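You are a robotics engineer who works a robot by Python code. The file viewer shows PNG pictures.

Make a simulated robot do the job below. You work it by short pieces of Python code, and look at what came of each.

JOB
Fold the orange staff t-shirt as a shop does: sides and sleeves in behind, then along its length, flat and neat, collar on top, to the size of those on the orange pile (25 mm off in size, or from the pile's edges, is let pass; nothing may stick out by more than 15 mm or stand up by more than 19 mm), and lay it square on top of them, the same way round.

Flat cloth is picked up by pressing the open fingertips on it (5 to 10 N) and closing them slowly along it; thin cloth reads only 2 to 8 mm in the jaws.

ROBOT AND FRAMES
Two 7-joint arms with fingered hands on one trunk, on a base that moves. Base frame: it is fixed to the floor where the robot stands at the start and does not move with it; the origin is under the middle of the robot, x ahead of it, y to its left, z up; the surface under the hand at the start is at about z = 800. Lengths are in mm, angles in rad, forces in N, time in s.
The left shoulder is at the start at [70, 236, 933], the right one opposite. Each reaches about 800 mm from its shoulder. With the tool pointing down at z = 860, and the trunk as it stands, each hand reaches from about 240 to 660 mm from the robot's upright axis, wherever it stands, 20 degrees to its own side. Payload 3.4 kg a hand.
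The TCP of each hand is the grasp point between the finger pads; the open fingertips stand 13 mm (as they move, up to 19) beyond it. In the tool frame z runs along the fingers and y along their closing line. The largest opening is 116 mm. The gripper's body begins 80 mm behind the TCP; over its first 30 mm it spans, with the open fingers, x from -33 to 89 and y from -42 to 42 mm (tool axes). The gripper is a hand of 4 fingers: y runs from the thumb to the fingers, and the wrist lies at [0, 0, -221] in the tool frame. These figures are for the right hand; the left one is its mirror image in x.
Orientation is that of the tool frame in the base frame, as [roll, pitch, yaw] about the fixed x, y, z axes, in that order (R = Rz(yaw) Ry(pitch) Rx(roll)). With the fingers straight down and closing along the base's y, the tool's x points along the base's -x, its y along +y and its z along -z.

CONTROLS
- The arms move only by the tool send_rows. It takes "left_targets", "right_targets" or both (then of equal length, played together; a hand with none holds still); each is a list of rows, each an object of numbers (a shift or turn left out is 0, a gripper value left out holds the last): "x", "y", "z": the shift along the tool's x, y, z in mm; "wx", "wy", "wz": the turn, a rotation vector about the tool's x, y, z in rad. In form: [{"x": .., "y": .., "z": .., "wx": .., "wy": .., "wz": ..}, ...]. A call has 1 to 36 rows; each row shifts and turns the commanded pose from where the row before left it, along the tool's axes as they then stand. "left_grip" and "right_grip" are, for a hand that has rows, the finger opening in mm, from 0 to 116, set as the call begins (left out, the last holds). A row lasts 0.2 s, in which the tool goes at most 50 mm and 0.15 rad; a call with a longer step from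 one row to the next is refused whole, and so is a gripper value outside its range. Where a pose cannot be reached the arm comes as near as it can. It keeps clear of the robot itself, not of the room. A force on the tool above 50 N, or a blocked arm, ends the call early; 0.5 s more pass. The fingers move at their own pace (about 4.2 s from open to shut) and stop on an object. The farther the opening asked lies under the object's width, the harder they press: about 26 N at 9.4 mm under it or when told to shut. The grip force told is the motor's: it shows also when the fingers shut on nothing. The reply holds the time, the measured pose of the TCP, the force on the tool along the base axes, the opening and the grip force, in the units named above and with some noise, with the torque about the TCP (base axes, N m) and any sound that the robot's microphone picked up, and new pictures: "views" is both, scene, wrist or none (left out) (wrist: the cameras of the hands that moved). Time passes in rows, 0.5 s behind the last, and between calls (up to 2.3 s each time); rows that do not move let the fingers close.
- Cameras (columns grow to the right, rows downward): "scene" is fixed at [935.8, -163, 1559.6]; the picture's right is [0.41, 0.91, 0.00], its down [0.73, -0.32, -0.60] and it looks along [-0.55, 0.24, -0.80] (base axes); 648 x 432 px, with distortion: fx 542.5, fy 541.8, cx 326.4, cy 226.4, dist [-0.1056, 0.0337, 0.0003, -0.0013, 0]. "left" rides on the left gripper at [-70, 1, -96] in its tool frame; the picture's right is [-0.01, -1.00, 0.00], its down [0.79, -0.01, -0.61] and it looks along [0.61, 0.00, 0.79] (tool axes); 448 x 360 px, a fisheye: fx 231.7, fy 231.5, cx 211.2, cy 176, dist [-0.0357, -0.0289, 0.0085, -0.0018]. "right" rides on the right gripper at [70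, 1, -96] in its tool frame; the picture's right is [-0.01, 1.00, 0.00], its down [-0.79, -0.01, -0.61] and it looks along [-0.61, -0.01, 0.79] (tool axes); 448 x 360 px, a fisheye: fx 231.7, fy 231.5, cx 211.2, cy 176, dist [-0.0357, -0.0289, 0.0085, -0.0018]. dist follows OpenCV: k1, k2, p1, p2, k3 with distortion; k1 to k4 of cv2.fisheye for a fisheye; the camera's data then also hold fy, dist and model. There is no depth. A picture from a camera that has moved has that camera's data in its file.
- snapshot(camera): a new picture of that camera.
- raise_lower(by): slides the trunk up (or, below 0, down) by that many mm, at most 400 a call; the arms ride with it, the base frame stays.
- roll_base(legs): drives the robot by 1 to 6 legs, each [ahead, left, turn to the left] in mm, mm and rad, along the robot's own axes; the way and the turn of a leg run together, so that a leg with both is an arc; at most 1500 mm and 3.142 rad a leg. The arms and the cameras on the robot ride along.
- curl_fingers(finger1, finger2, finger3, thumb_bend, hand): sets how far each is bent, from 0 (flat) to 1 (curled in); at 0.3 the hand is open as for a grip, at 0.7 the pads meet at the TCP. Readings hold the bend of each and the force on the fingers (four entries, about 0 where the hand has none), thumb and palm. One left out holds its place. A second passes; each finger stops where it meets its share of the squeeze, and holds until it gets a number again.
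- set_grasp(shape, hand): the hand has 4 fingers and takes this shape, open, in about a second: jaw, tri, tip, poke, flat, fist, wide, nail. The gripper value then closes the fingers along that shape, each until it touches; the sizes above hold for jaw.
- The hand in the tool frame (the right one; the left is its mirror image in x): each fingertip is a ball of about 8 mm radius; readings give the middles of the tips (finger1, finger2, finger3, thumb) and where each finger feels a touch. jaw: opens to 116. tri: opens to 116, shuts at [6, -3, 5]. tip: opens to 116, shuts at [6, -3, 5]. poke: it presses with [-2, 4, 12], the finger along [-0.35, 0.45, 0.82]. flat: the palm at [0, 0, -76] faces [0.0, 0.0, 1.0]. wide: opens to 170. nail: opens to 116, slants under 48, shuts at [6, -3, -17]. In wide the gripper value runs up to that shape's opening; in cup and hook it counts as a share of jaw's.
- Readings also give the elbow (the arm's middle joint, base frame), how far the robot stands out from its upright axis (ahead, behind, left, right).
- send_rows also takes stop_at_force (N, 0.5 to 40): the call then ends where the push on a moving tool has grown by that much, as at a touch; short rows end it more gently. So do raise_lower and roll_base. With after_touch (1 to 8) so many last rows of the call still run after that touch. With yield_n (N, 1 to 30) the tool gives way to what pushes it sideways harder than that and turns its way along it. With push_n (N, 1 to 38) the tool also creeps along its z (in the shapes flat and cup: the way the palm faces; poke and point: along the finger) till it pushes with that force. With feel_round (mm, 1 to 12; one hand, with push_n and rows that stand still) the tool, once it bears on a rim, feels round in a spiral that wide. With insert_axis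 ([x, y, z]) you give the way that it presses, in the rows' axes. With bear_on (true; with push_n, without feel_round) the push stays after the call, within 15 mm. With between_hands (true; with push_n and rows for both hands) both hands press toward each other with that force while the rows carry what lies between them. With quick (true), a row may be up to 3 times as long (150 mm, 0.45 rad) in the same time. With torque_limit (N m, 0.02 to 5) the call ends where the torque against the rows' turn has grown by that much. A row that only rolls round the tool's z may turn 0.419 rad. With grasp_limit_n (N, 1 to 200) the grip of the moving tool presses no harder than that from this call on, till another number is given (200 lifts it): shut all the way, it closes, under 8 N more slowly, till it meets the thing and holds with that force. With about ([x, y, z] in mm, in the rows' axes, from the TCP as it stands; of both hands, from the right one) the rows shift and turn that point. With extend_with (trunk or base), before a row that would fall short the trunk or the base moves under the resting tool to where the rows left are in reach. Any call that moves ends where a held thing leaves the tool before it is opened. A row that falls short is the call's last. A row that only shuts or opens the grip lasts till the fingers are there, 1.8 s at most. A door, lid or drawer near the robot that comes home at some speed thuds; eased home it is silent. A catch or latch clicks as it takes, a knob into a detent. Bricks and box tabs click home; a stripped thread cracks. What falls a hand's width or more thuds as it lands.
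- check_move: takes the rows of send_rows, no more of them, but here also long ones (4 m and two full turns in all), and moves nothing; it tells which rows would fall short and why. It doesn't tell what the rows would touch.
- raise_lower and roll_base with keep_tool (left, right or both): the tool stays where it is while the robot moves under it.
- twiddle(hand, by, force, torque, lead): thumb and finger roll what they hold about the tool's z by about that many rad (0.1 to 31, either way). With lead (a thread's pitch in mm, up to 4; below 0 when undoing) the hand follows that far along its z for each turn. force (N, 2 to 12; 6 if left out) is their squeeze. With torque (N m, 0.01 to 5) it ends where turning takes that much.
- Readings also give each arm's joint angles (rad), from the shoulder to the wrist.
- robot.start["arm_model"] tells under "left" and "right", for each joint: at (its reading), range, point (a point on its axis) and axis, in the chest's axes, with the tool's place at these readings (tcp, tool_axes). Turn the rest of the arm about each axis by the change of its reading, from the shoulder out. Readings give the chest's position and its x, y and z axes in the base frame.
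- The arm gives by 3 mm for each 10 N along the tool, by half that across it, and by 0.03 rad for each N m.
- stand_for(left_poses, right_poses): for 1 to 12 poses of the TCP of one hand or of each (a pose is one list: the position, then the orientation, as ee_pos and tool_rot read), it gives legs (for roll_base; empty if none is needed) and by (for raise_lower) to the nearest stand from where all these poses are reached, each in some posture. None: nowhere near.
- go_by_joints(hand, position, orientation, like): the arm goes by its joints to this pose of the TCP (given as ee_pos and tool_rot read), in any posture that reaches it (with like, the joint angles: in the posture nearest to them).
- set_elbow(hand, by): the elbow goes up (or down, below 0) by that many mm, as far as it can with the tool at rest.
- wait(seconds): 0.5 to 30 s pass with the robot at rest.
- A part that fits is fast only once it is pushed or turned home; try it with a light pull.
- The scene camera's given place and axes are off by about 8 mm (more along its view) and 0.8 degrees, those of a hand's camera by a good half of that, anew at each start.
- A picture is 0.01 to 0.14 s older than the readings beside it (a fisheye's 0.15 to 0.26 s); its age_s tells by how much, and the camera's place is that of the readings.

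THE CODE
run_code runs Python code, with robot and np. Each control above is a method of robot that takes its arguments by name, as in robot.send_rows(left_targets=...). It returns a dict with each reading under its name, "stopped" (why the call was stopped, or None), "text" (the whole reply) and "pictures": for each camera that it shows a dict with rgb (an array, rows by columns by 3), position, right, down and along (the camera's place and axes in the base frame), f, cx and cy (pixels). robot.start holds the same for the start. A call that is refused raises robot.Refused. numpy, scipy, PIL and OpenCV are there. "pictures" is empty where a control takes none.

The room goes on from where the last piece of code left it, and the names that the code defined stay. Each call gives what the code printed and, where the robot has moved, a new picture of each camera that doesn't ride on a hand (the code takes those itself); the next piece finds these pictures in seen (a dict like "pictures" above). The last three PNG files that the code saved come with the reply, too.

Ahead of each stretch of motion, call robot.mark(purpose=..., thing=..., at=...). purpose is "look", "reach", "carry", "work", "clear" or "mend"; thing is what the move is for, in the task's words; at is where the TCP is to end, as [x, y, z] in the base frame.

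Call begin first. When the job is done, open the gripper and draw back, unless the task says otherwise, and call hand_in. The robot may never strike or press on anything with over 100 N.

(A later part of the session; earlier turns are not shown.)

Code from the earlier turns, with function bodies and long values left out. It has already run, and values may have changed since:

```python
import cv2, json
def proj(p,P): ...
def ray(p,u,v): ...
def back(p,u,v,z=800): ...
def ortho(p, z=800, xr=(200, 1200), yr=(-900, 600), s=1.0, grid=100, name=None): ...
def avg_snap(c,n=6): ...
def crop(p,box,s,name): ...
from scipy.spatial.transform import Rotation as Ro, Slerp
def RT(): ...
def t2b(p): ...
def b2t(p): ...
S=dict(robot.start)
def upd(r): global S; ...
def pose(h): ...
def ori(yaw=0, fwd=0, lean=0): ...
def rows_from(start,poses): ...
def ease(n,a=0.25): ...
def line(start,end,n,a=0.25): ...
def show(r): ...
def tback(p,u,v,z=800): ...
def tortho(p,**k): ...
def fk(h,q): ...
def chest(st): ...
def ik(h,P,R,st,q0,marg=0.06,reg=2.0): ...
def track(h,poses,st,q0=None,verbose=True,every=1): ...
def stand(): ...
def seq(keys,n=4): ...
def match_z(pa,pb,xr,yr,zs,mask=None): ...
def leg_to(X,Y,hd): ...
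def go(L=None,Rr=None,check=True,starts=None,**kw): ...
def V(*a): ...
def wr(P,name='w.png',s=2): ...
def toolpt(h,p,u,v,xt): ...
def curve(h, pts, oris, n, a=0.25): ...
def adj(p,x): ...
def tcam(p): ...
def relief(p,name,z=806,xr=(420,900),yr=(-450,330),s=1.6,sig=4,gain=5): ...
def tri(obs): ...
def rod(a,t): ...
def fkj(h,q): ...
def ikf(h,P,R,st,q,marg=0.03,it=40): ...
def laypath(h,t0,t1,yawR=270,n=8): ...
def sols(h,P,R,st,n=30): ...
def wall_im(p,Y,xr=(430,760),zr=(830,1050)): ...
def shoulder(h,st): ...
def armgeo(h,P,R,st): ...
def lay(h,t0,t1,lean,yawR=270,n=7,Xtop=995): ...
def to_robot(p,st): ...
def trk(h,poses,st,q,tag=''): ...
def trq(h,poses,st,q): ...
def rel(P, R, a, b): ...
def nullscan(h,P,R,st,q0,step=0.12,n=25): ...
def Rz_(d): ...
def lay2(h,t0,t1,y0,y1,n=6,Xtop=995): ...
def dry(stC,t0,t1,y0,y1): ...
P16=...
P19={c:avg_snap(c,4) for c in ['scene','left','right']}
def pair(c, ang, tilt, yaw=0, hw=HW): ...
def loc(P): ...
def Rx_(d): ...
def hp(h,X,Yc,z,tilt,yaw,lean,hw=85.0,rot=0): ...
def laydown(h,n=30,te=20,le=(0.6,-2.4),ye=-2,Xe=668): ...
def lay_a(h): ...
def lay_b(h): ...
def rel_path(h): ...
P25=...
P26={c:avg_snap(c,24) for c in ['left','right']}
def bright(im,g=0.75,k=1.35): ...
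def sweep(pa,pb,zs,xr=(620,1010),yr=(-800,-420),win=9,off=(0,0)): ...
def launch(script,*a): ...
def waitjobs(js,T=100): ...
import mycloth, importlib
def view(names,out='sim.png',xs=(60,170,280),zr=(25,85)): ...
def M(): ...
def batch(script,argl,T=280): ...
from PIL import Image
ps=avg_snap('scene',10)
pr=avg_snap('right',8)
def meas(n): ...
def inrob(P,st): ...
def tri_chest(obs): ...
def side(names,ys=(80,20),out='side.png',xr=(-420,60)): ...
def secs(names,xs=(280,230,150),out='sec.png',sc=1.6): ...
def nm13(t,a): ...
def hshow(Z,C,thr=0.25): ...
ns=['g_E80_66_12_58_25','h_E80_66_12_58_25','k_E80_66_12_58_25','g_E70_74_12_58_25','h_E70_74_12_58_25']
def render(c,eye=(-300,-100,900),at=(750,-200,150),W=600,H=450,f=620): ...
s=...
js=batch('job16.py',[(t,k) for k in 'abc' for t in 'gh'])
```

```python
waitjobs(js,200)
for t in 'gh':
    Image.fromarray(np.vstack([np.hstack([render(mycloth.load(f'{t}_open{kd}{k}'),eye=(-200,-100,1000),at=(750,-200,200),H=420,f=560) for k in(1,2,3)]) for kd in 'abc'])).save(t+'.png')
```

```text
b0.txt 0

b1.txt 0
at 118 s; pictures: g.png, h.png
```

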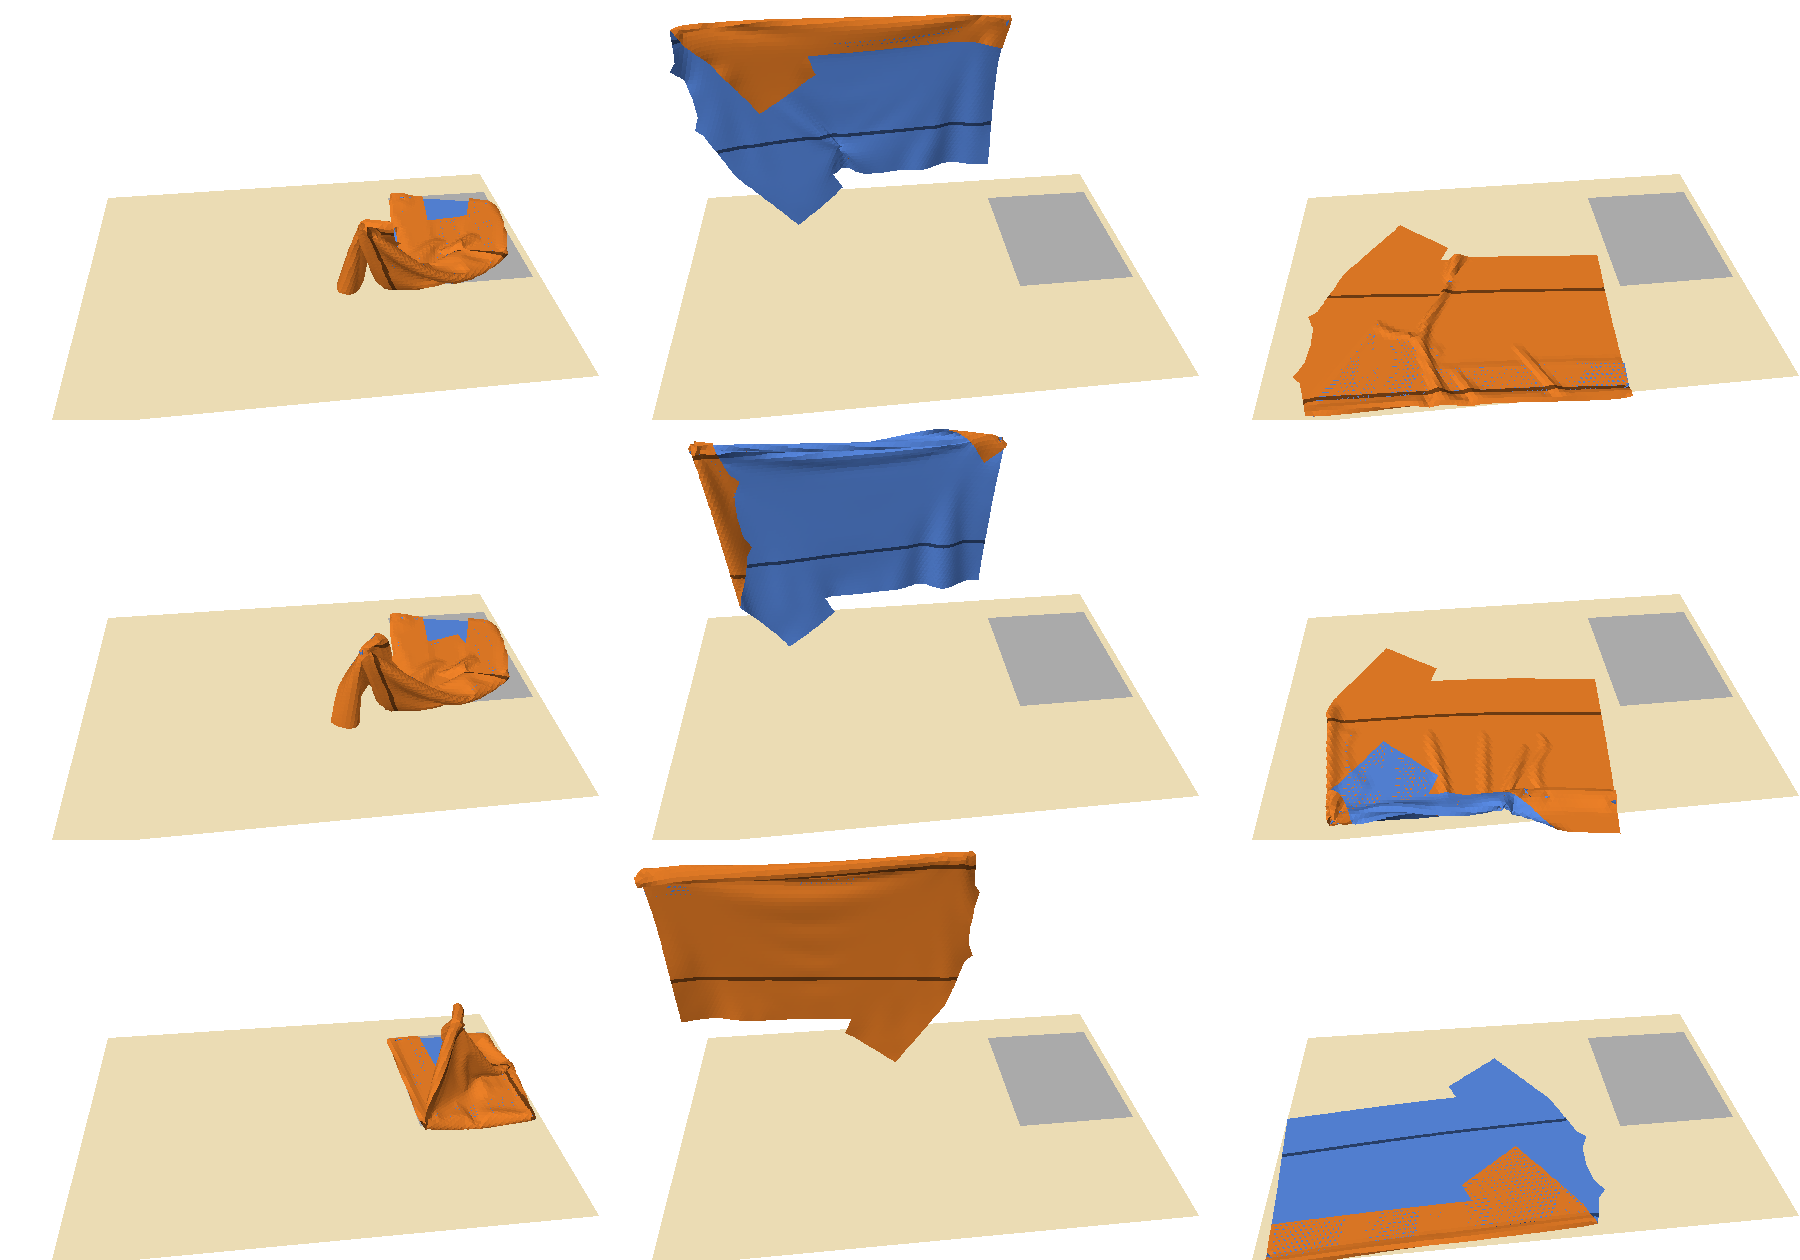

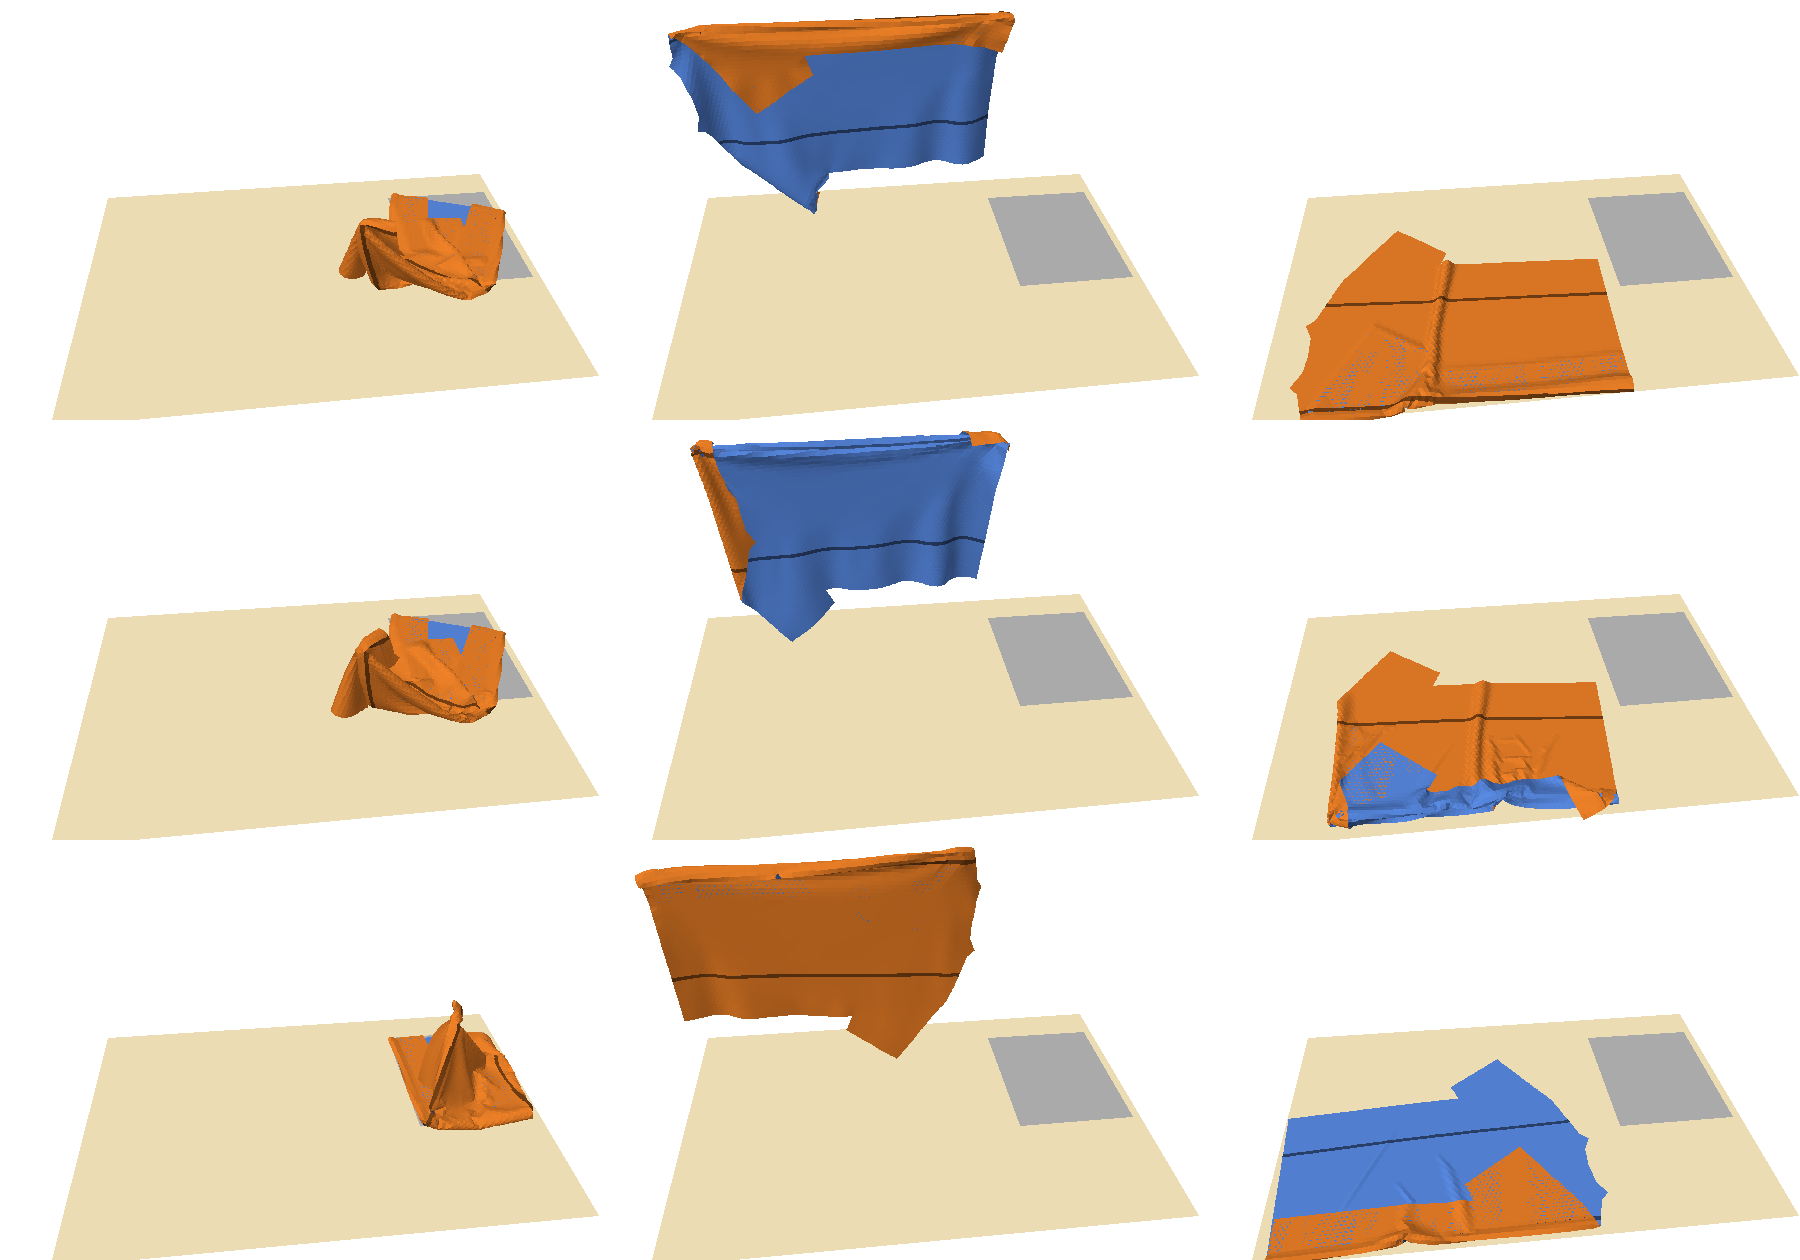

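```python
A=np.hstack([P16['right']['rgb'],P19['right']['rgb']]);B=np.hstack([P26['right']['rgb'],P25['left']['rgb']])
Image.fromarray(bright(np.vstack([A,B]).astype(float))).resize((1792,1440),Image.BICUBIC).save('a.png')
```

```text
at 118 s; pictures: a.png
```

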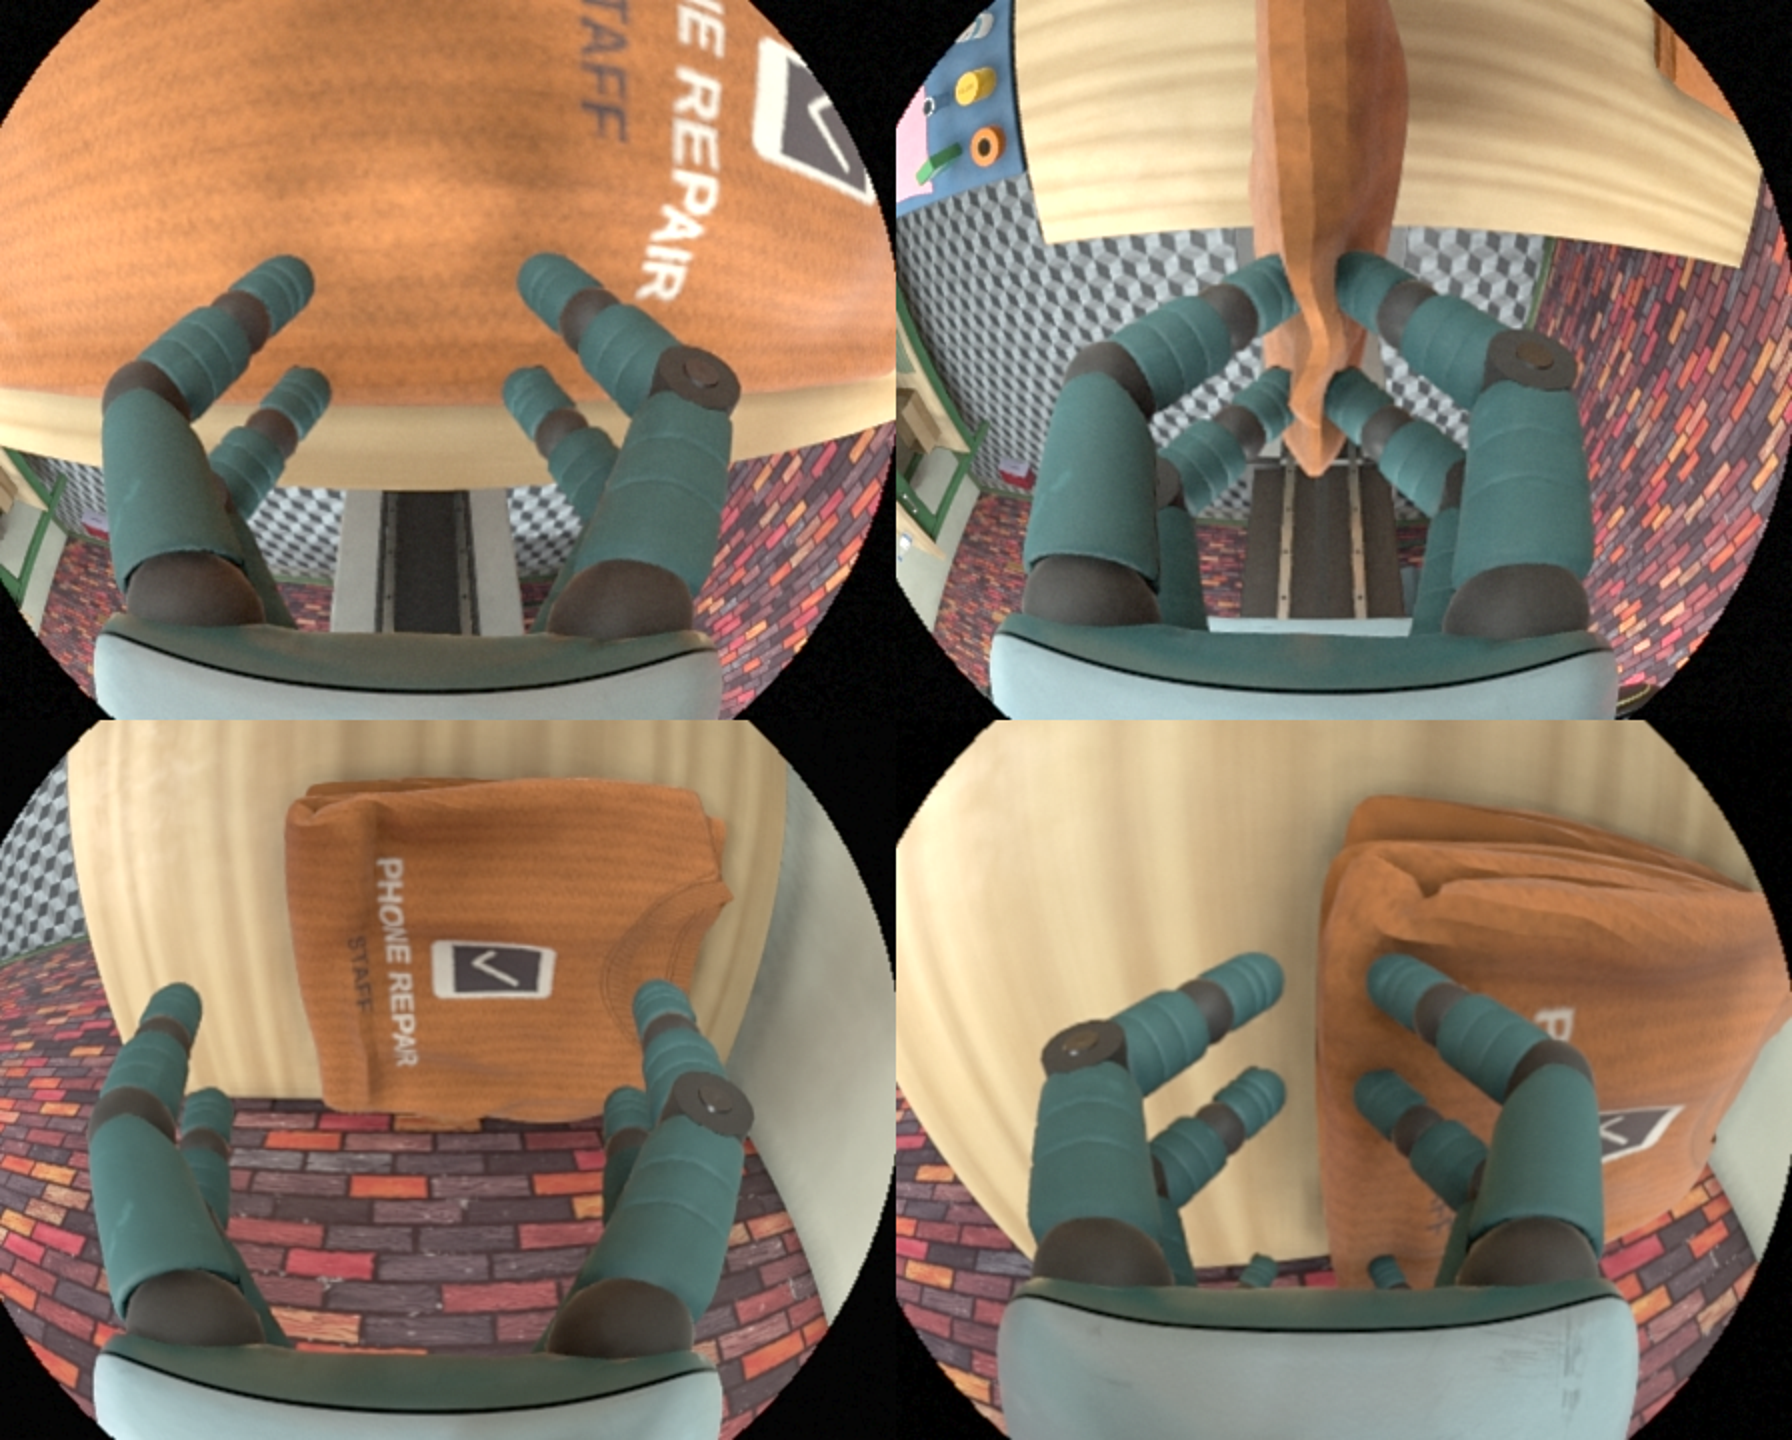

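```python
for nme,pts in dict(w46=[(285,282),(238,315),(142,392),(195,612)],shut=[(1275-896,285),(1225-896,312),(1105-896,375),(1092-896,612)],w116=[(173,1007-720),(163,1047-720),(130,1115-720),(195,1335-720)]).items():
    print(nme,[toolpt('right',pr,u/2,v/2,19)[1:].round().tolist() for u,v in pts])
qR=np.array(S['right_joint angles']); qL=np.array(S['left_joint angles'])
for st in [(395,-250,-10,1200),(395,-270,-14,1150),(400,-300,-14,1130)]:
    print(st)
    P_=[(V(900,-560,1000),ori(230,20,-10)),(V(900,-450,950),ori(195,10,-35)),(V(912,-455,848),ori(180,0,-45))]
    trk('right',P_,st,qR); print([np.round(armgeo('right',*p,st)).tolist() for p in P_])
    P_=[(V(800,-250,1050),ori(45,10)),(V(935,-497,850),ori(0,4,-3))]
    trk('left',P_,st,qL); print([np.round(armgeo('left',*p,st)[0]).tolist() for p in P_])
```

```text
w46 [[-32.0, -2.0], [-40.0, -16.0], [-52.0, -41.0], [-27.0, -80.0]]
shut [[-10.0, -5.0], [-19.0, -16.0], [-39.0, -36.0], [-27.0, -80.0]]
w116 [[-65.0, -1.0], [-58.0, -20.0], [-55.0, -42.0], [-27.0, -81.0]]
(395, -250, -10, 1200)
 right [ 900. -560. 1000.] 0.0 [ 1.74  0.86 -1.77  1.83 -1.85  1.36 -1.64] elb [ 589. -716. 1230.]
 right [ 900. -450.  950.] 0.0 [ 1.61  0.19 -1.85  1.44 -1.94  1.76 -0.81] elb [ 692. -567. 1204.]
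 right [ 912. -455.  848.] 0.0 [ 1.33 -0.17 -1.98  0.73 -2.    1.72 -0.74] elb [ 690. -468. 1126.]
[[399.0, -718.0], [472.0, -574.0], [559.0, -475.0]]
 left [ 800. -250. 1050.] 0.0 [ 1.77  0.59 -1.54  2.08 -1.53  1.63  0.88] elb [ 765.   54. 1251.]
 left [ 935. -497.  850.] 46.7 [ 1.25 -0.37 -1.43  0.47 -1.98  1.27 -0.51] elb [ 717. -195. 1129.]
[342.0, 627.0]
(395, -270, -14, 1150)
 right [ 900. -560. 1000.] 0.0 [ 1.81  0.69 -1.71  1.73 -1.75  1.44 -1.66] elb [ 589. -718. 1202.]
 right [ 900. -450.  950.] 0.0 [ 1.72  0.02 -1.83  1.32 -1.84  1.79 -0.88] elb [ 678. -562. 1184.]
 right [ 912. -455.  848.] 0.1 [ 1.42 -0.34 -2.02  0.62 -1.91  1.77 -0.82] elb [ 674. -464. 1100.]
[[418.0, -720.0], [491.0, -570.0], [567.0, -471.0]]
 left [ 800. -250. 1050.] 0.0 [ 1.86  0.75 -1.46  2.14 -1.39  1.72  0.87] elb [ 767.   50. 1217.]
 left [ 935. -497.  850.] 8.1 [ 1.4  -0.37 -1.57  0.38 -1.71  1.35 -0.56] elb [ 727. -240. 1111.]
[327.0, 587.0]
(400, -300, -14, 1130)
 right [ 900. -560. 1000.] 0.1 [ 1.84  0.62 -1.67  1.74 -1.72  1.49 -1.6 ] elb [ 605. -735. 1192.]
 right [ 900. -450.  950.] 0.0 [ 1.76 -0.06 -1.81  1.27 -1.78  1.82 -0.87] elb [ 685. -569. 1175.]
 right [ 912. -455.  848.] 1.8 [ 1.28 -0.37 -1.57  0.6  -2.4   1.94 -0.89] elb [ 672. -482. 1061.]
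[[417.0, -737.0], [499.0, -576.0], [570.0, -478.0]]
 left [ 800. -250. 1050.] 0.1 [ 1.91  0.85 -1.43  2.2  -1.33  1.76  0.82] elb [ 757.   47. 1201.]
 left [ 935. -497.  850.] 0.0 [ 1.48 -0.17 -1.65  0.72 -1.62  1.38 -0.43] elb [ 767. -224. 1104.]
[315.0, 560.0]
at 118 s; pictures: none, as the robot has not moved
```

```python
st0=stand(); S1=(400,-235,-8,1185)
oS=lambda t,y=7: Rz_(y)@ori(180,0,-t)      # right hand, fingers toward -Y
preR=(V(885,-405,925),oS(48)); preL=(V(790,-40,1010),ori(40,15))
rR=rel(*preR,S1,st0); rL=rel(*preL,S1,st0); print(rR[0].round(),rL[0].round())
pR=pose('right'); pL=pose('left')
Rr=curve('right',[pR[0],(815,-660,1040),rR[0]],[pR[1],Slerp([0,1],Ro.from_matrix([pR[1],rR[1]]))(0.4).as_matrix(),rR[1]],14)
L=line(pL,rL,14)
trk('right',Rr[1::2],st0,qR); print([round(armgeo('right',*p,st0)[1]) for p in Rr]); trk('left',L[1::3],st0,qL)
print(robot.check_move(left_targets=rows_from(pL,L),right_targets=rows_from(pR,Rr))['text'])
print(leg_to(*S1[:3]))
```

```text
[ 732. -568. 1121.] [ 778. -194. 1206.]
 right [ 864. -707.  984.] 0.0 [ 1.3   0.34 -1.86  0.89 -1.88  0.65 -2.52] elb [ 481. -657. 1304.]
 right [ 841. -686. 1011.] 0.0 [ 1.4   0.39 -1.94  1.2  -2.21  0.86 -1.89] elb [ 475. -671. 1328.]
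 right [ 815. -660. 1040.] 0.0 [ 1.45  0.36 -1.93  1.38 -2.32  1.19 -1.47] elb [ 484. -665. 1339.]
 right [ 789. -632. 1067.] 0.0 [ 1.46  0.27 -1.89  1.42 -2.29  1.51 -1.18] elb [ 502. -646. 1343.]
 right [ 762. -603. 1093.] 0.2 [ 1.45  0.15 -1.83  1.37 -2.22  1.79 -0.92] elb [ 520. -620. 1342.]
 right [ 740. -577. 1114.] 0.2 [ 1.45  0.05 -1.8   1.3  -2.12  1.98 -0.7 ] elb [ 534. -596. 1343.]
 right [ 732. -568. 1121.] 0.0 [ 1.52  0.   -1.88  1.26 -1.97  1.97 -0.59] elb [ 542. -584. 1360.]
[-647, -657, -667, -672, -672, -668, -659, -649, -636, -622, -608, -598, -592, -590]
 left [ 809. -341. 1090.] 0.2 [ 1.5   0.7  -1.7   1.81 -1.67  1.41  1.57] elb [ 797.  -40. 1362.]
 left [ 800. -301. 1122.] 0.0 [ 1.58  0.85 -1.71  2.03 -1.7   1.46  1.32] elb [7.92e+02 1.00e+00 1.38e+03]
 left [ 791. -257. 1156.] 0.1 [ 1.67  1.05 -1.7   2.26 -1.72  1.51  0.99] elb [ 774.   52. 1395.]
 left [ 782. -212. 1191.] 0.0 [ 1.76  1.28 -1.67  2.45 -1.69  1.54  0.59] elb [ 739.  107. 1399.]
 left [ 778. -194. 1206.] 8.3 [ 1.79  1.37 -1.63  2.48 -1.65  1.56  0.37] elb [ 723.  126. 1398.]
every row is in reach
left fingertips at the last pose, as now bent (base frame): [[785.0, 55.0, 1196.0], [754.0, 34.0, 1187.0], [820.0, -77.0, 1209.0], [851.0, -58.0, 1216.0]]
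right fingertips at the last pose, as now bent (base frame): [[860.0, -433.0, 1167.0], [822.0, -432.0, 1167.0], [824.0, -344.0, 1070.0], [862.0, -345.0, 1069.0]]
[54.84138170683701, 14.82059023432153, 0.3767571211037051]
at 118 s; pictures: scene
```

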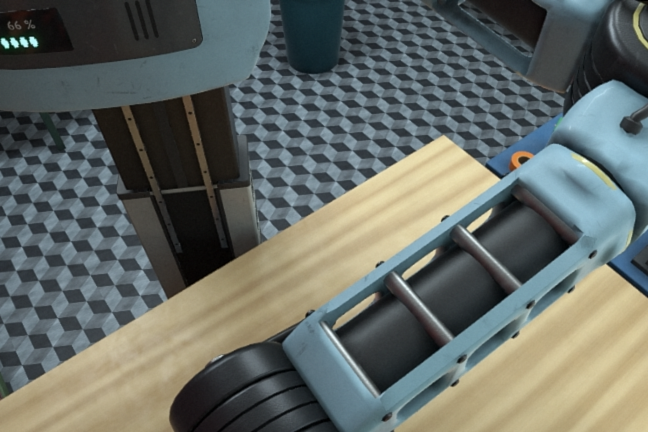

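```python
print('bin',tback(ps,315,71,0).round(),'bench leg',tback(ps,62,150,0).round())
tortho(ps,z=0,xr=(-1600,500),yr=(-900,1100),s=0.45,grid=200,name='a.png')
qr0=np.array([1.26,0.3,-1.78,1.2,-1.74,1.0,-2.6]); ql0=np.array([1.49,0.67,-1.7,1.77,-1.67,1.4,1.63])
for st in [(-170,-200,0,1000),(-120,-200,0,1150),(-200,-200,0,1100)]:
    print(st)
    for h,q in(('left',ql0),('right',qr0)):
        trk(h,[hp(h,470,-200,860,10,0,0,72),hp(h,380,-200,850,55,0,0,72),hp(h,382,-200,805,90,0,0,72)],st,q)
```

```text
bin [-778.  856.    0.] bench leg [-1010.  -274.     0.]
(-170, -200, 0, 1000)
 left [ 470. -128.  860.] 0.1 [ 1.72  0.1  -1.57  0.75 -1.59  1.55  0.65] elb [ 176.   33. 1041.]
 left [ 380. -128.  850.] 0.0 [ 1.76  0.59 -1.84  2.1  -2.49  1.37  1.7 ] elb [ 143.  165. 1040.]
 left [ 382. -128.  805.] 24.1 [ 1.95 -0.04 -2.54  1.99 -2.83  1.69  2.62] elb [ 166.    9. 1080.]
 right [ 470. -272.  860.] 0.0 [ 1.73  0.09 -1.61  0.74 -1.55  1.54 -2.49] elb [ 175. -433. 1043.]
 right [ 380. -272.  850.] 0.0 [ 1.8   0.58 -1.88  2.1  -2.47  1.35 -1.42] elb [ 143. -563. 1049.]
 right [ 382. -272.  805.] 23.9 [ 1.95 -0.04 -2.54  1.99 -2.83  1.69 -0.53] elb [ 166. -409. 1079.]
(-120, -200, 0, 1150)
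 left [ 470. -128.  860.] 0.0 [ 1.49  0.3  -1.69  1.19 -1.73  1.3   0.93] elb [ 223.   88. 1127.]
 left [ 380. -128.  850.] 0.1 [ 1.62  0.41 -2.22  2.08 -2.83  1.38  2.13] elb [ 214.  125. 1147.]
 left [ 382. -128.  805.] 74.2 [ 1.51 -0.16 -2.54  1.72 -2.83  1.84  2.61] elb [ 219.  -24. 1110.]
 right [ 470. -272.  860.] 0.1 [ 1.51  0.29 -1.72  1.19 -1.71  1.29 -2.21] elb [ 223. -488. 1130.]
 right [ 380. -272.  850.] 0.1 [ 1.62  0.41 -2.22  2.08 -2.83  1.38 -1.02] elb [ 214. -526. 1146.]
 right [ 382. -272.  805.] 74.2 [ 1.51 -0.16 -2.54  1.72 -2.83  1.84 -0.53] elb [ 219. -377. 1110.]
(-200, -200, 0, 1100)
 left [ 470. -128.  860.] 1.7 [ 1.53 -0.18 -1.61  0.2  -1.61  1.36  0.39] elb [ 137.  -42. 1090.]
 left [ 380. -128.  850.] 183.2 [ 1.33 -0.37 -1.7   0.06 -2.15  0.81  0.82] elb [ 111.  -90. 1040.]
 left [ 382. -128.  805.] 171.9 [ 0.97 -0.37 -2.54  0.06 -2.83  0.83  2.23] elb [ 66. -79. 941.]
 right [ 470. -272.  860.] 1.8 [ 1.54 -0.18 -1.64  0.2  -1.59  1.36 -2.75] elb [ 137. -359. 1090.]
 right [ 380. -272.  850.] 183.1 [ 1.33 -0.37 -1.71  0.06 -2.14  0.81 -2.32] elb [ 110. -311. 1039.]
 right [ 382. -272.  805.] 171.8 [ 0.97 -0.37 -2.54  0.06 -2.83  0.83 -0.91] elb [  66. -322.  941.]
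at 118 s; pictures: a.png
```

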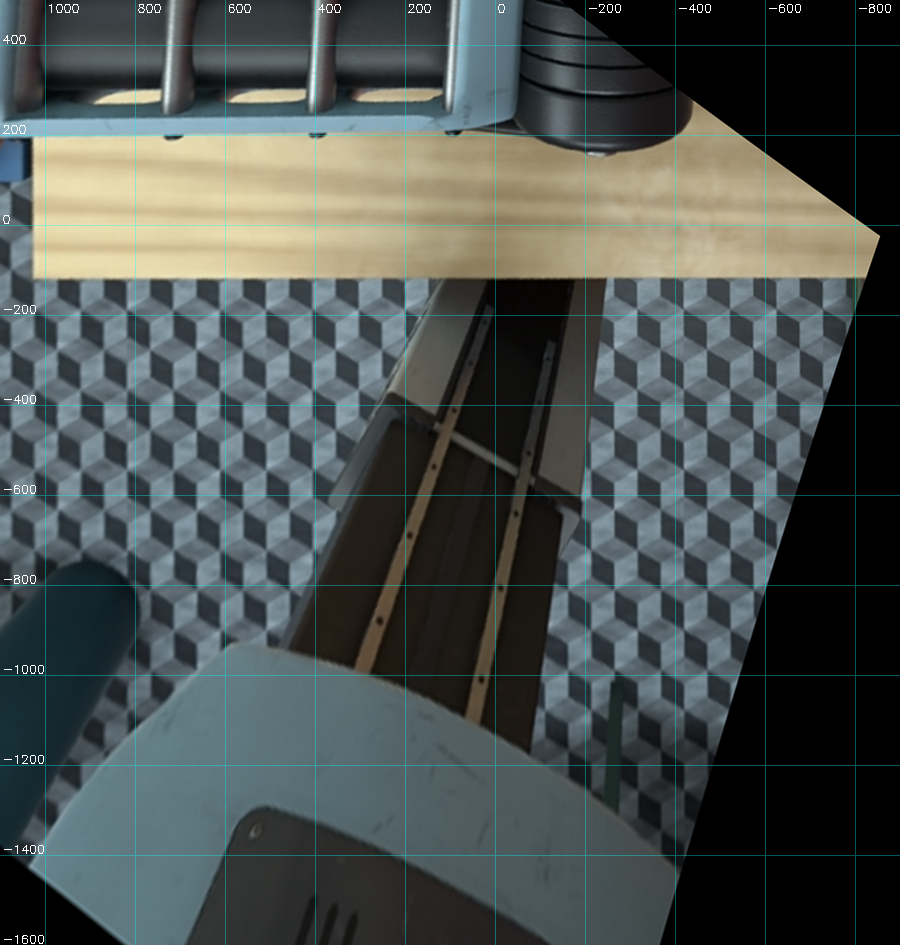

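```python
for st in [(-300,-200,0,830),(-330,-200,0,760),(-260,-200,0,760)]:
    print(st)
    for h,q in(('left',ql0),('right',qr0)):
        trk(h,[hp(h,340,-200,880,40,0,0,72),hp(h,340,-200,850,65,0,0,72),hp(h,382,-200,805,90,0,0,72),hp(h,382,-200,795,100,0,0,72)],st,q)
```

```text
(-300, -200, 0, 830)
 left [ 340. -128.  880.] 0.2 [ 1.99  0.32 -1.48  1.23 -1.82  1.48  0.91] elb [ 18.  94. 943.]
 left [ 340. -128.  850.] 0.0 [ 1.94  0.52 -1.65  1.74 -2.33  1.27  1.37] elb [  9. 146. 919.]
 left [ 382. -128.  805.] 0.0 [ 2.21  0.19 -2.43  1.72 -2.83  1.12  2.32] elb [  4.  70. 976.]
 left [ 382. -128.  795.] 21.8 [ 2.19  0.02 -2.54  1.66 -2.83  1.28  2.49] elb [ 10.  25. 971.]
 right [ 340. -272.  880.] 0.1 [ 2.02  0.32 -1.52  1.23 -1.79  1.46 -2.22] elb [  15. -494.  948.]
 right [ 340. -272.  850.] 0.0 [ 1.98  0.51 -1.7   1.74 -2.31  1.25 -1.75] elb [   7. -546.  927.]
 right [ 382. -272.  805.] 0.0 [ 2.21  0.2  -2.43  1.72 -2.83  1.12 -0.83] elb [   5. -471.  975.]
 right [ 382. -272.  795.] 21.7 [ 2.19  0.02 -2.54  1.66 -2.83  1.28 -0.65] elb [  10. -426.  970.]
(-330, -200, 0, 760)
 left [ 340. -128.  880.] 0.1 [ 2.09  0.06 -1.45  0.69 -1.77  1.5   0.62] elb [-20.  25. 900.]
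 left [ 340. -128.  850.] 0.0 [ 2.03  0.42 -1.6   1.48 -2.18  1.23  1.17] elb [-22. 122. 875.]
 left [ 382. -128.  805.] 0.2 [ 2.05  0.37 -2.05  1.56 -2.83  1.04  1.88] elb [-16. 111. 871.]
 left [ 382. -128.  795.] 7.3 [ 2.28  0.06 -2.54  1.55 -2.83  1.09  2.44] elb [-33.  35. 921.]
 right [ 340. -272.  880.] 0.0 [ 2.11  0.06 -1.49  0.68 -1.73  1.49 -2.52] elb [ -22. -425.  903.]
 right [ 340. -272.  850.] 0.0 [ 2.06  0.42 -1.65  1.47 -2.15  1.2  -1.95] elb [ -25. -521.  882.]
 right [ 382. -272.  805.] 0.1 [ 2.05  0.37 -2.05  1.56 -2.83  1.04 -1.27] elb [ -16. -512.  871.]
 right [ 382. -272.  795.] 7.1 [ 2.28  0.06 -2.54  1.55 -2.83  1.09 -0.71] elb [ -33. -436.  921.]
(-260, -200, 0, 760)
 left [ 340. -128.  880.] 0.0 [ 2.12  0.3  -1.42  1.21 -1.74  1.62  0.89] elb [ 41.  90. 905.]
 left [ 340. -128.  850.] 0.0 [ 2.06  0.53 -1.55  1.78 -2.18  1.39  1.3 ] elb [ 33. 150. 880.]
 left [ 382. -128.  805.] 0.1 [ 2.1   0.49 -2.    1.88 -2.83  1.25  1.87] elb [ 38. 142. 878.]
 left [ 382. -128.  795.] 0.0 [ 2.42  0.11 -2.53  1.88 -2.83  1.27  2.49] elb [ 11.  50. 951.]
 right [ 340. -272.  880.] 0.1 [ 2.14  0.3  -1.46  1.21 -1.71  1.6  -2.25] elb [  38. -491.  910.]
 right [ 340. -272.  850.] 0.0 [ 2.11  0.53 -1.6   1.78 -2.15  1.37 -1.83] elb [  29. -551.  888.]
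 right [ 382. -272.  805.] 0.1 [ 2.1   0.49 -2.    1.88 -2.83  1.25 -1.28] elb [  39. -542.  878.]
 right [ 382. -272.  795.] 0.0 [ 2.42  0.11 -2.52  1.88 -2.83  1.27 -0.66] elb [  11. -451.  951.]
at 118 s; pictures: none, as the robot has not moved
```

```python
preR=(V(890,-412,925),Rz_(7)@ori(180,8,-42)); preL=(V(850,-60,1010),ori(40,12))
rR=rel(*preR,S1,st0); rL=rel(*preL,S1,st0)
Rr=curve('right',[pR[0],(815,-660,1040),rR[0]],[pR[1],Slerp([0,1],Ro.from_matrix([pR[1],rR[1]]))(0.4).as_matrix(),rR[1]],14)
L=line(pL,rL,14); trq('right',Rr,st0,qR); trq('left',L,st0,qL)
robot.mark(purpose='mend',thing='orange staff t-shirt',at=t2b([912,-455,848]).round().tolist())
r=go(L,Rr,left_grip=34,right_grip=44) if min(armgeo('right',*p,st0)[1] for p in Rr)>-718 else None
if r:
    r=upd(robot.roll_base(legs=[leg_to(*S1[:3])])); show(r)
```

```text
right [ 734. -576. 1121.] worst 0.2 [ 1.45  0.17 -1.73  1.49 -2.17  1.95 -0.6 ] elb [ 517. -625. 1344.]
   left [ 826. -234. 1206.] worst 0.3 [ 1.76  1.19 -1.63  2.24 -1.64  1.54  0.32] elb [ 755.   85. 1404.]
stopped: None t 121.0
left T [ 826.5 -234.6 1206.1] z_t [ 0.2  -0.08 -0.98] y_t [-0.31  0.94 -0.14] F [ 0.3 -0.4 -0.5] w 33.5 gf 0.1 elb [ 753.   86. 1404.] q [1.78, 1.178, -1.635, 2.239, -1.628, 1.543, 0.328]
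right T [ 734.6 -573.9 1122.5] z_t [-0.03 -0.68 -0.73] y_t [-0.18 -0.72  0.67] F [-1.5  0.1 -0.2] w 43.7 gf 0.0 elb [ 520. -619. 1372.] q [1.573, 0.154, -1.859, 1.506, -2.021, 1.869, -0.539]
base T [ 343.6 -231.4] -29.6 chest z 1379.0 out [560.0, 260.0, 540.0, 310.0]
stopped: None t 123.0
left T [ 851.3  -61.  1205.8] z_t [ 0.21 -0.   -0.98] y_t [-0.63  0.77 -0.14] F [-0.2 -0.7 -0.2] w 33.5 gf 0.0 elb [ 664.  210. 1405.] q [1.78, 1.18, -1.635, 2.238, -1.628, 1.543, 0.328]
right T [ 888.9 -410.6 1121.7] z_t [ 0.22 -0.64 -0.73] y_t [ 0.09 -0.73  0.67] F [-1.2  0.6  0.4] w 43.7 gf 0.1 elb [ 706. -531. 1371.] q [1.571, 0.152, -1.861, 1.504, -2.021, 1.869, -0.539]
base T [ 398.8 -232.5] -8.0 chest z 1379.2 out [560.0, 260.0, 540.0, 310.0]
at 123 s; pictures: scene
```

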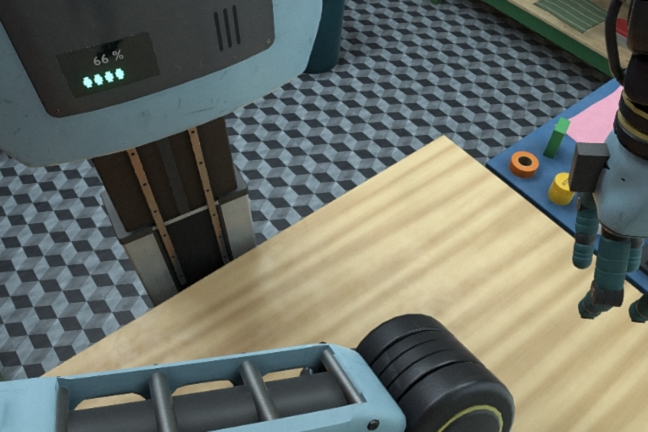

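```python
Q0={c:avg_snap(c,6) for c in ['right']}
r=upd(robot.raise_lower(by=-195)); show(r)
Q1={c:avg_snap(c,8) for c in ['left','right']}
Image.fromarray(bright(np.hstack([Q0['right']['rgb'],Q1['right']['rgb']]).astype(float))).resize((1792,720),Image.BICUBIC).save('a.png')
A=tortho(Q1['right'],z=846,xr=(780,1020),yr=(-620,-400),s=3.5,grid=20);B=tortho(P26['right'],z=846,xr=(780,1020),yr=(-620,-400),s=3.5,grid=20)
Image.fromarray(bright(np.hstack([A,B]).astype(float))).save('b.png')
```

```text
stopped: None t 126.1
left T [ 850.5  -61.6 1011.6] z_t [ 0.21 -0.   -0.98] y_t [-0.63  0.77 -0.14] F [-0.  -0.2 -0.4] w 33.5 gf 0.1 elb [ 664.  210. 1210.] q [1.773, 1.178, -1.632, 2.238, -1.63, 1.543, 0.326]
right T [ 888.2 -411.6  927.7] z_t [ 0.22 -0.64 -0.73] y_t [ 0.09 -0.74  0.67] F [-1.4  0.3 -0.4] w 43.7 gf 0.1 elb [ 706. -531. 1177.] q [1.571, 0.152, -1.861, 1.503, -2.023, 1.868, -0.539]
base T [ 398.9 -232.5] -8.0 chest z 1185.2 out [560.0, 260.0, 540.0, 310.0]
at 126 s; pictures: scene, a.png, b.png
```

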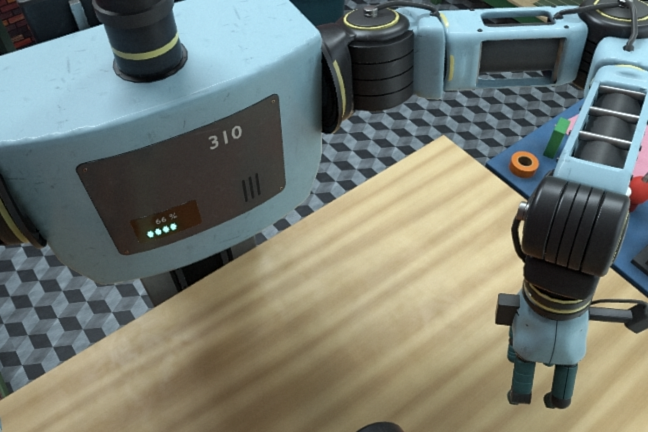

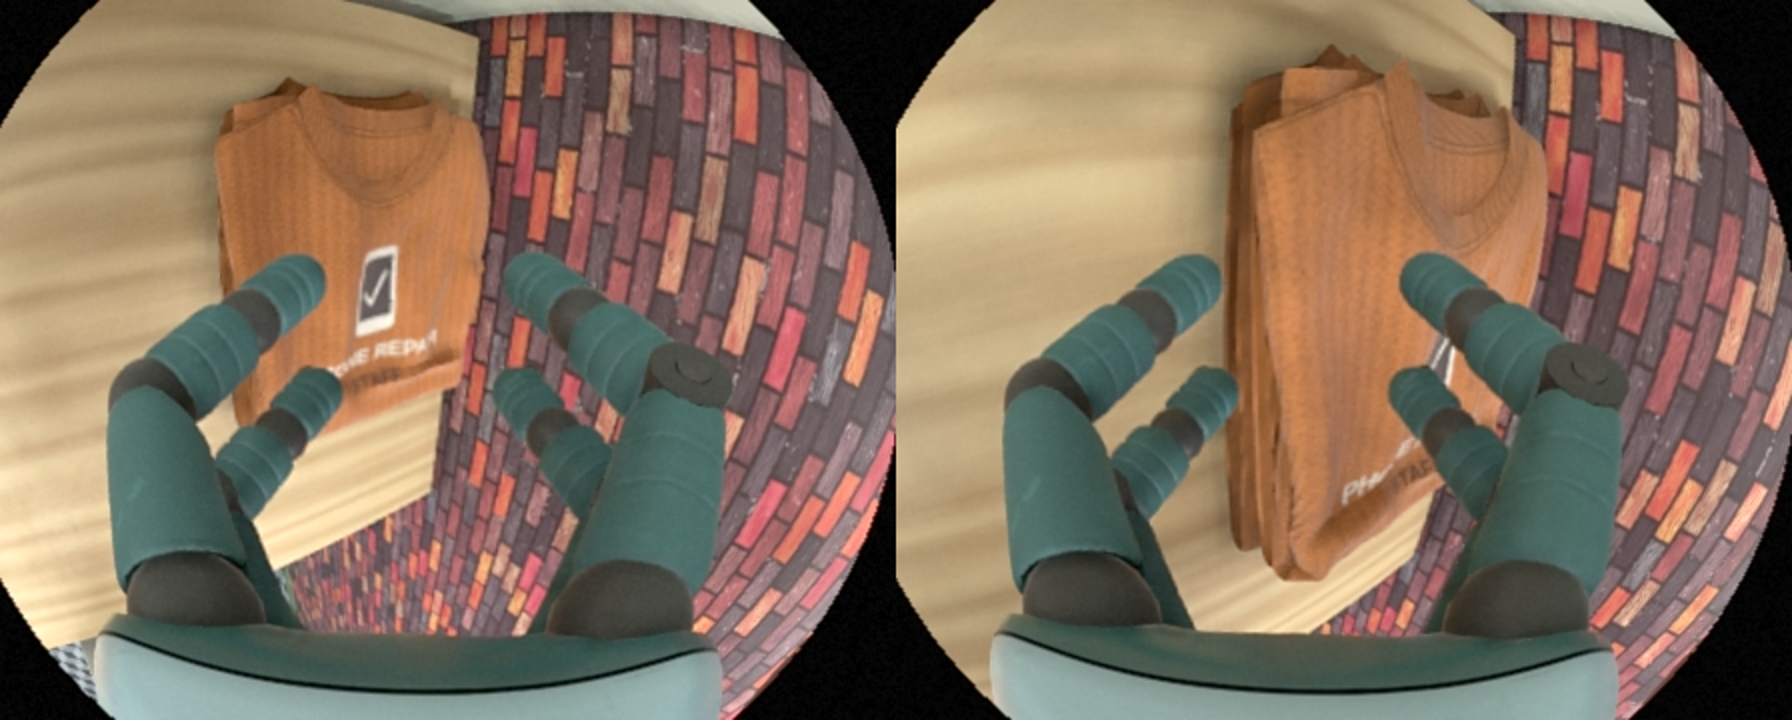

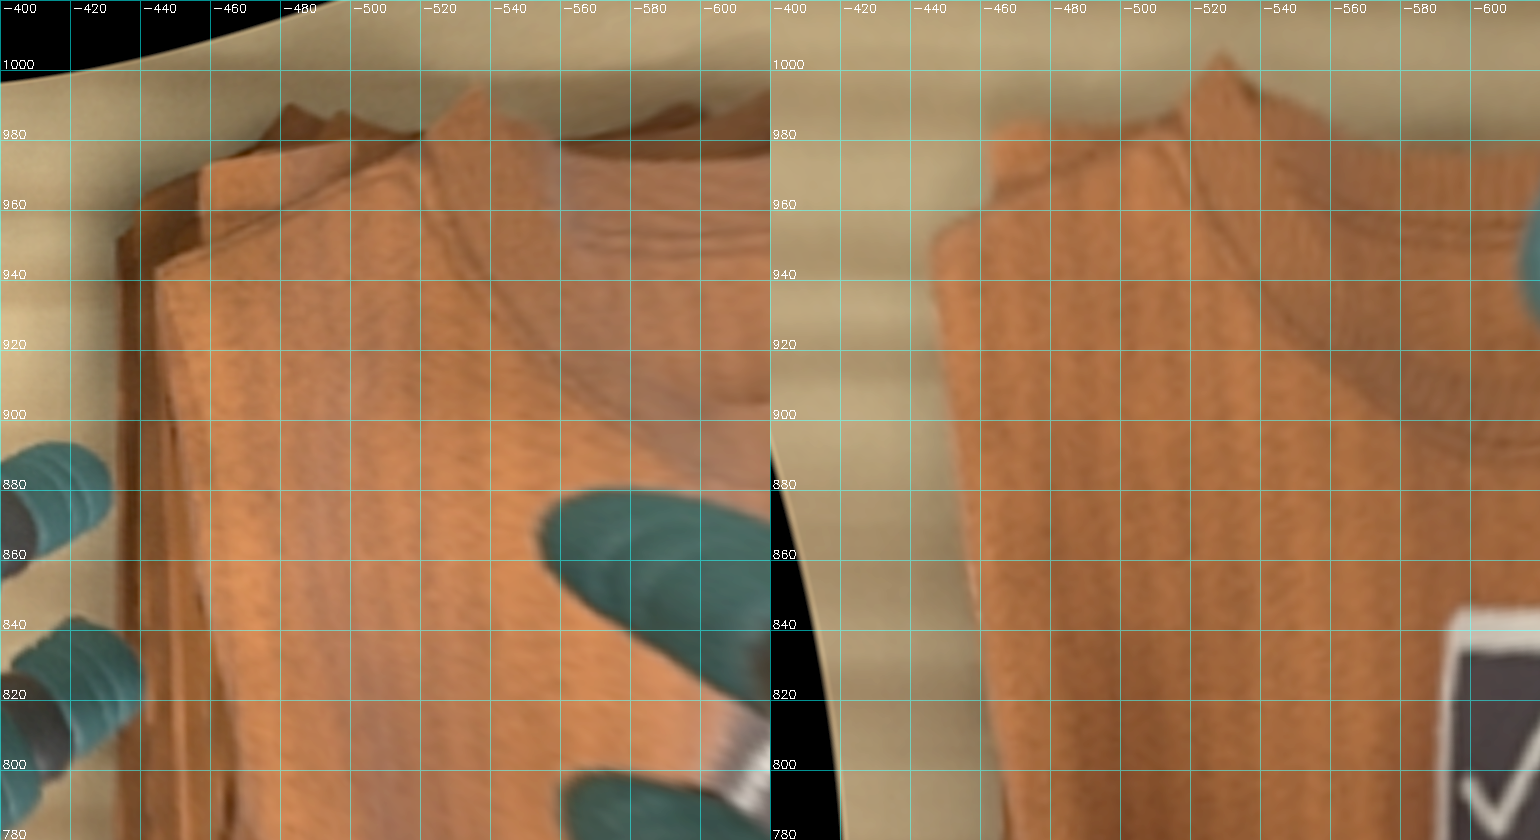

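```python
def tips(h):
    P,R=pose(h); return P+np.array(S[h+'_fingertips'])@R.T
def overlay(p,h,box=(90,0,330,260),sc=5,extra=()):
    im=cv2.resize(bright(p['rgb'].astype(float))[box[1]:box[3],box[0]:box[2]],None,fx=sc,fy=sc,interpolation=cv2.INTER_CUBIC); q=tcam(p)
    for t in tips(h):
        u,v=proj(q,t); r=8/np.linalg.norm(t-q['position'])*p['f']
        cv2.circle(im,(int((u-box[0]+.5)*sc),int((v-box[1]+.5)*sc)),int(r*sc),(255,255,0),1)
    for t in extra:
        u,v=proj(q,t); cv2.circle(im,(int((u-box[0]+.5)*sc),int((v-box[1]+.5)*sc)),3,(0,255,255),-1)
    return im
Image.fromarray(overlay(Q1['right'],'right')).save('a.png')
Image.fromarray(cv2.resize(bright(Q0['right']['rgb'].astype(float))[25:135,95:205],None,fx=9,fy=9,interpolation=cv2.INTER_CUBIC)).save('b.png')
print(tcam(Q0['right'])['position'].round(),tcam(Q1['right'])['position'].round(),tips('right').round())
```

```text
[ 936. -335. 1199.] [ 935. -336. 1005.] [[ 910. -433.  946.]
 [ 874. -441.  943.]
 [ 868. -396.  903.]
 [ 905. -389.  905.]]
at 126 s; pictures: a.png, b.png
```

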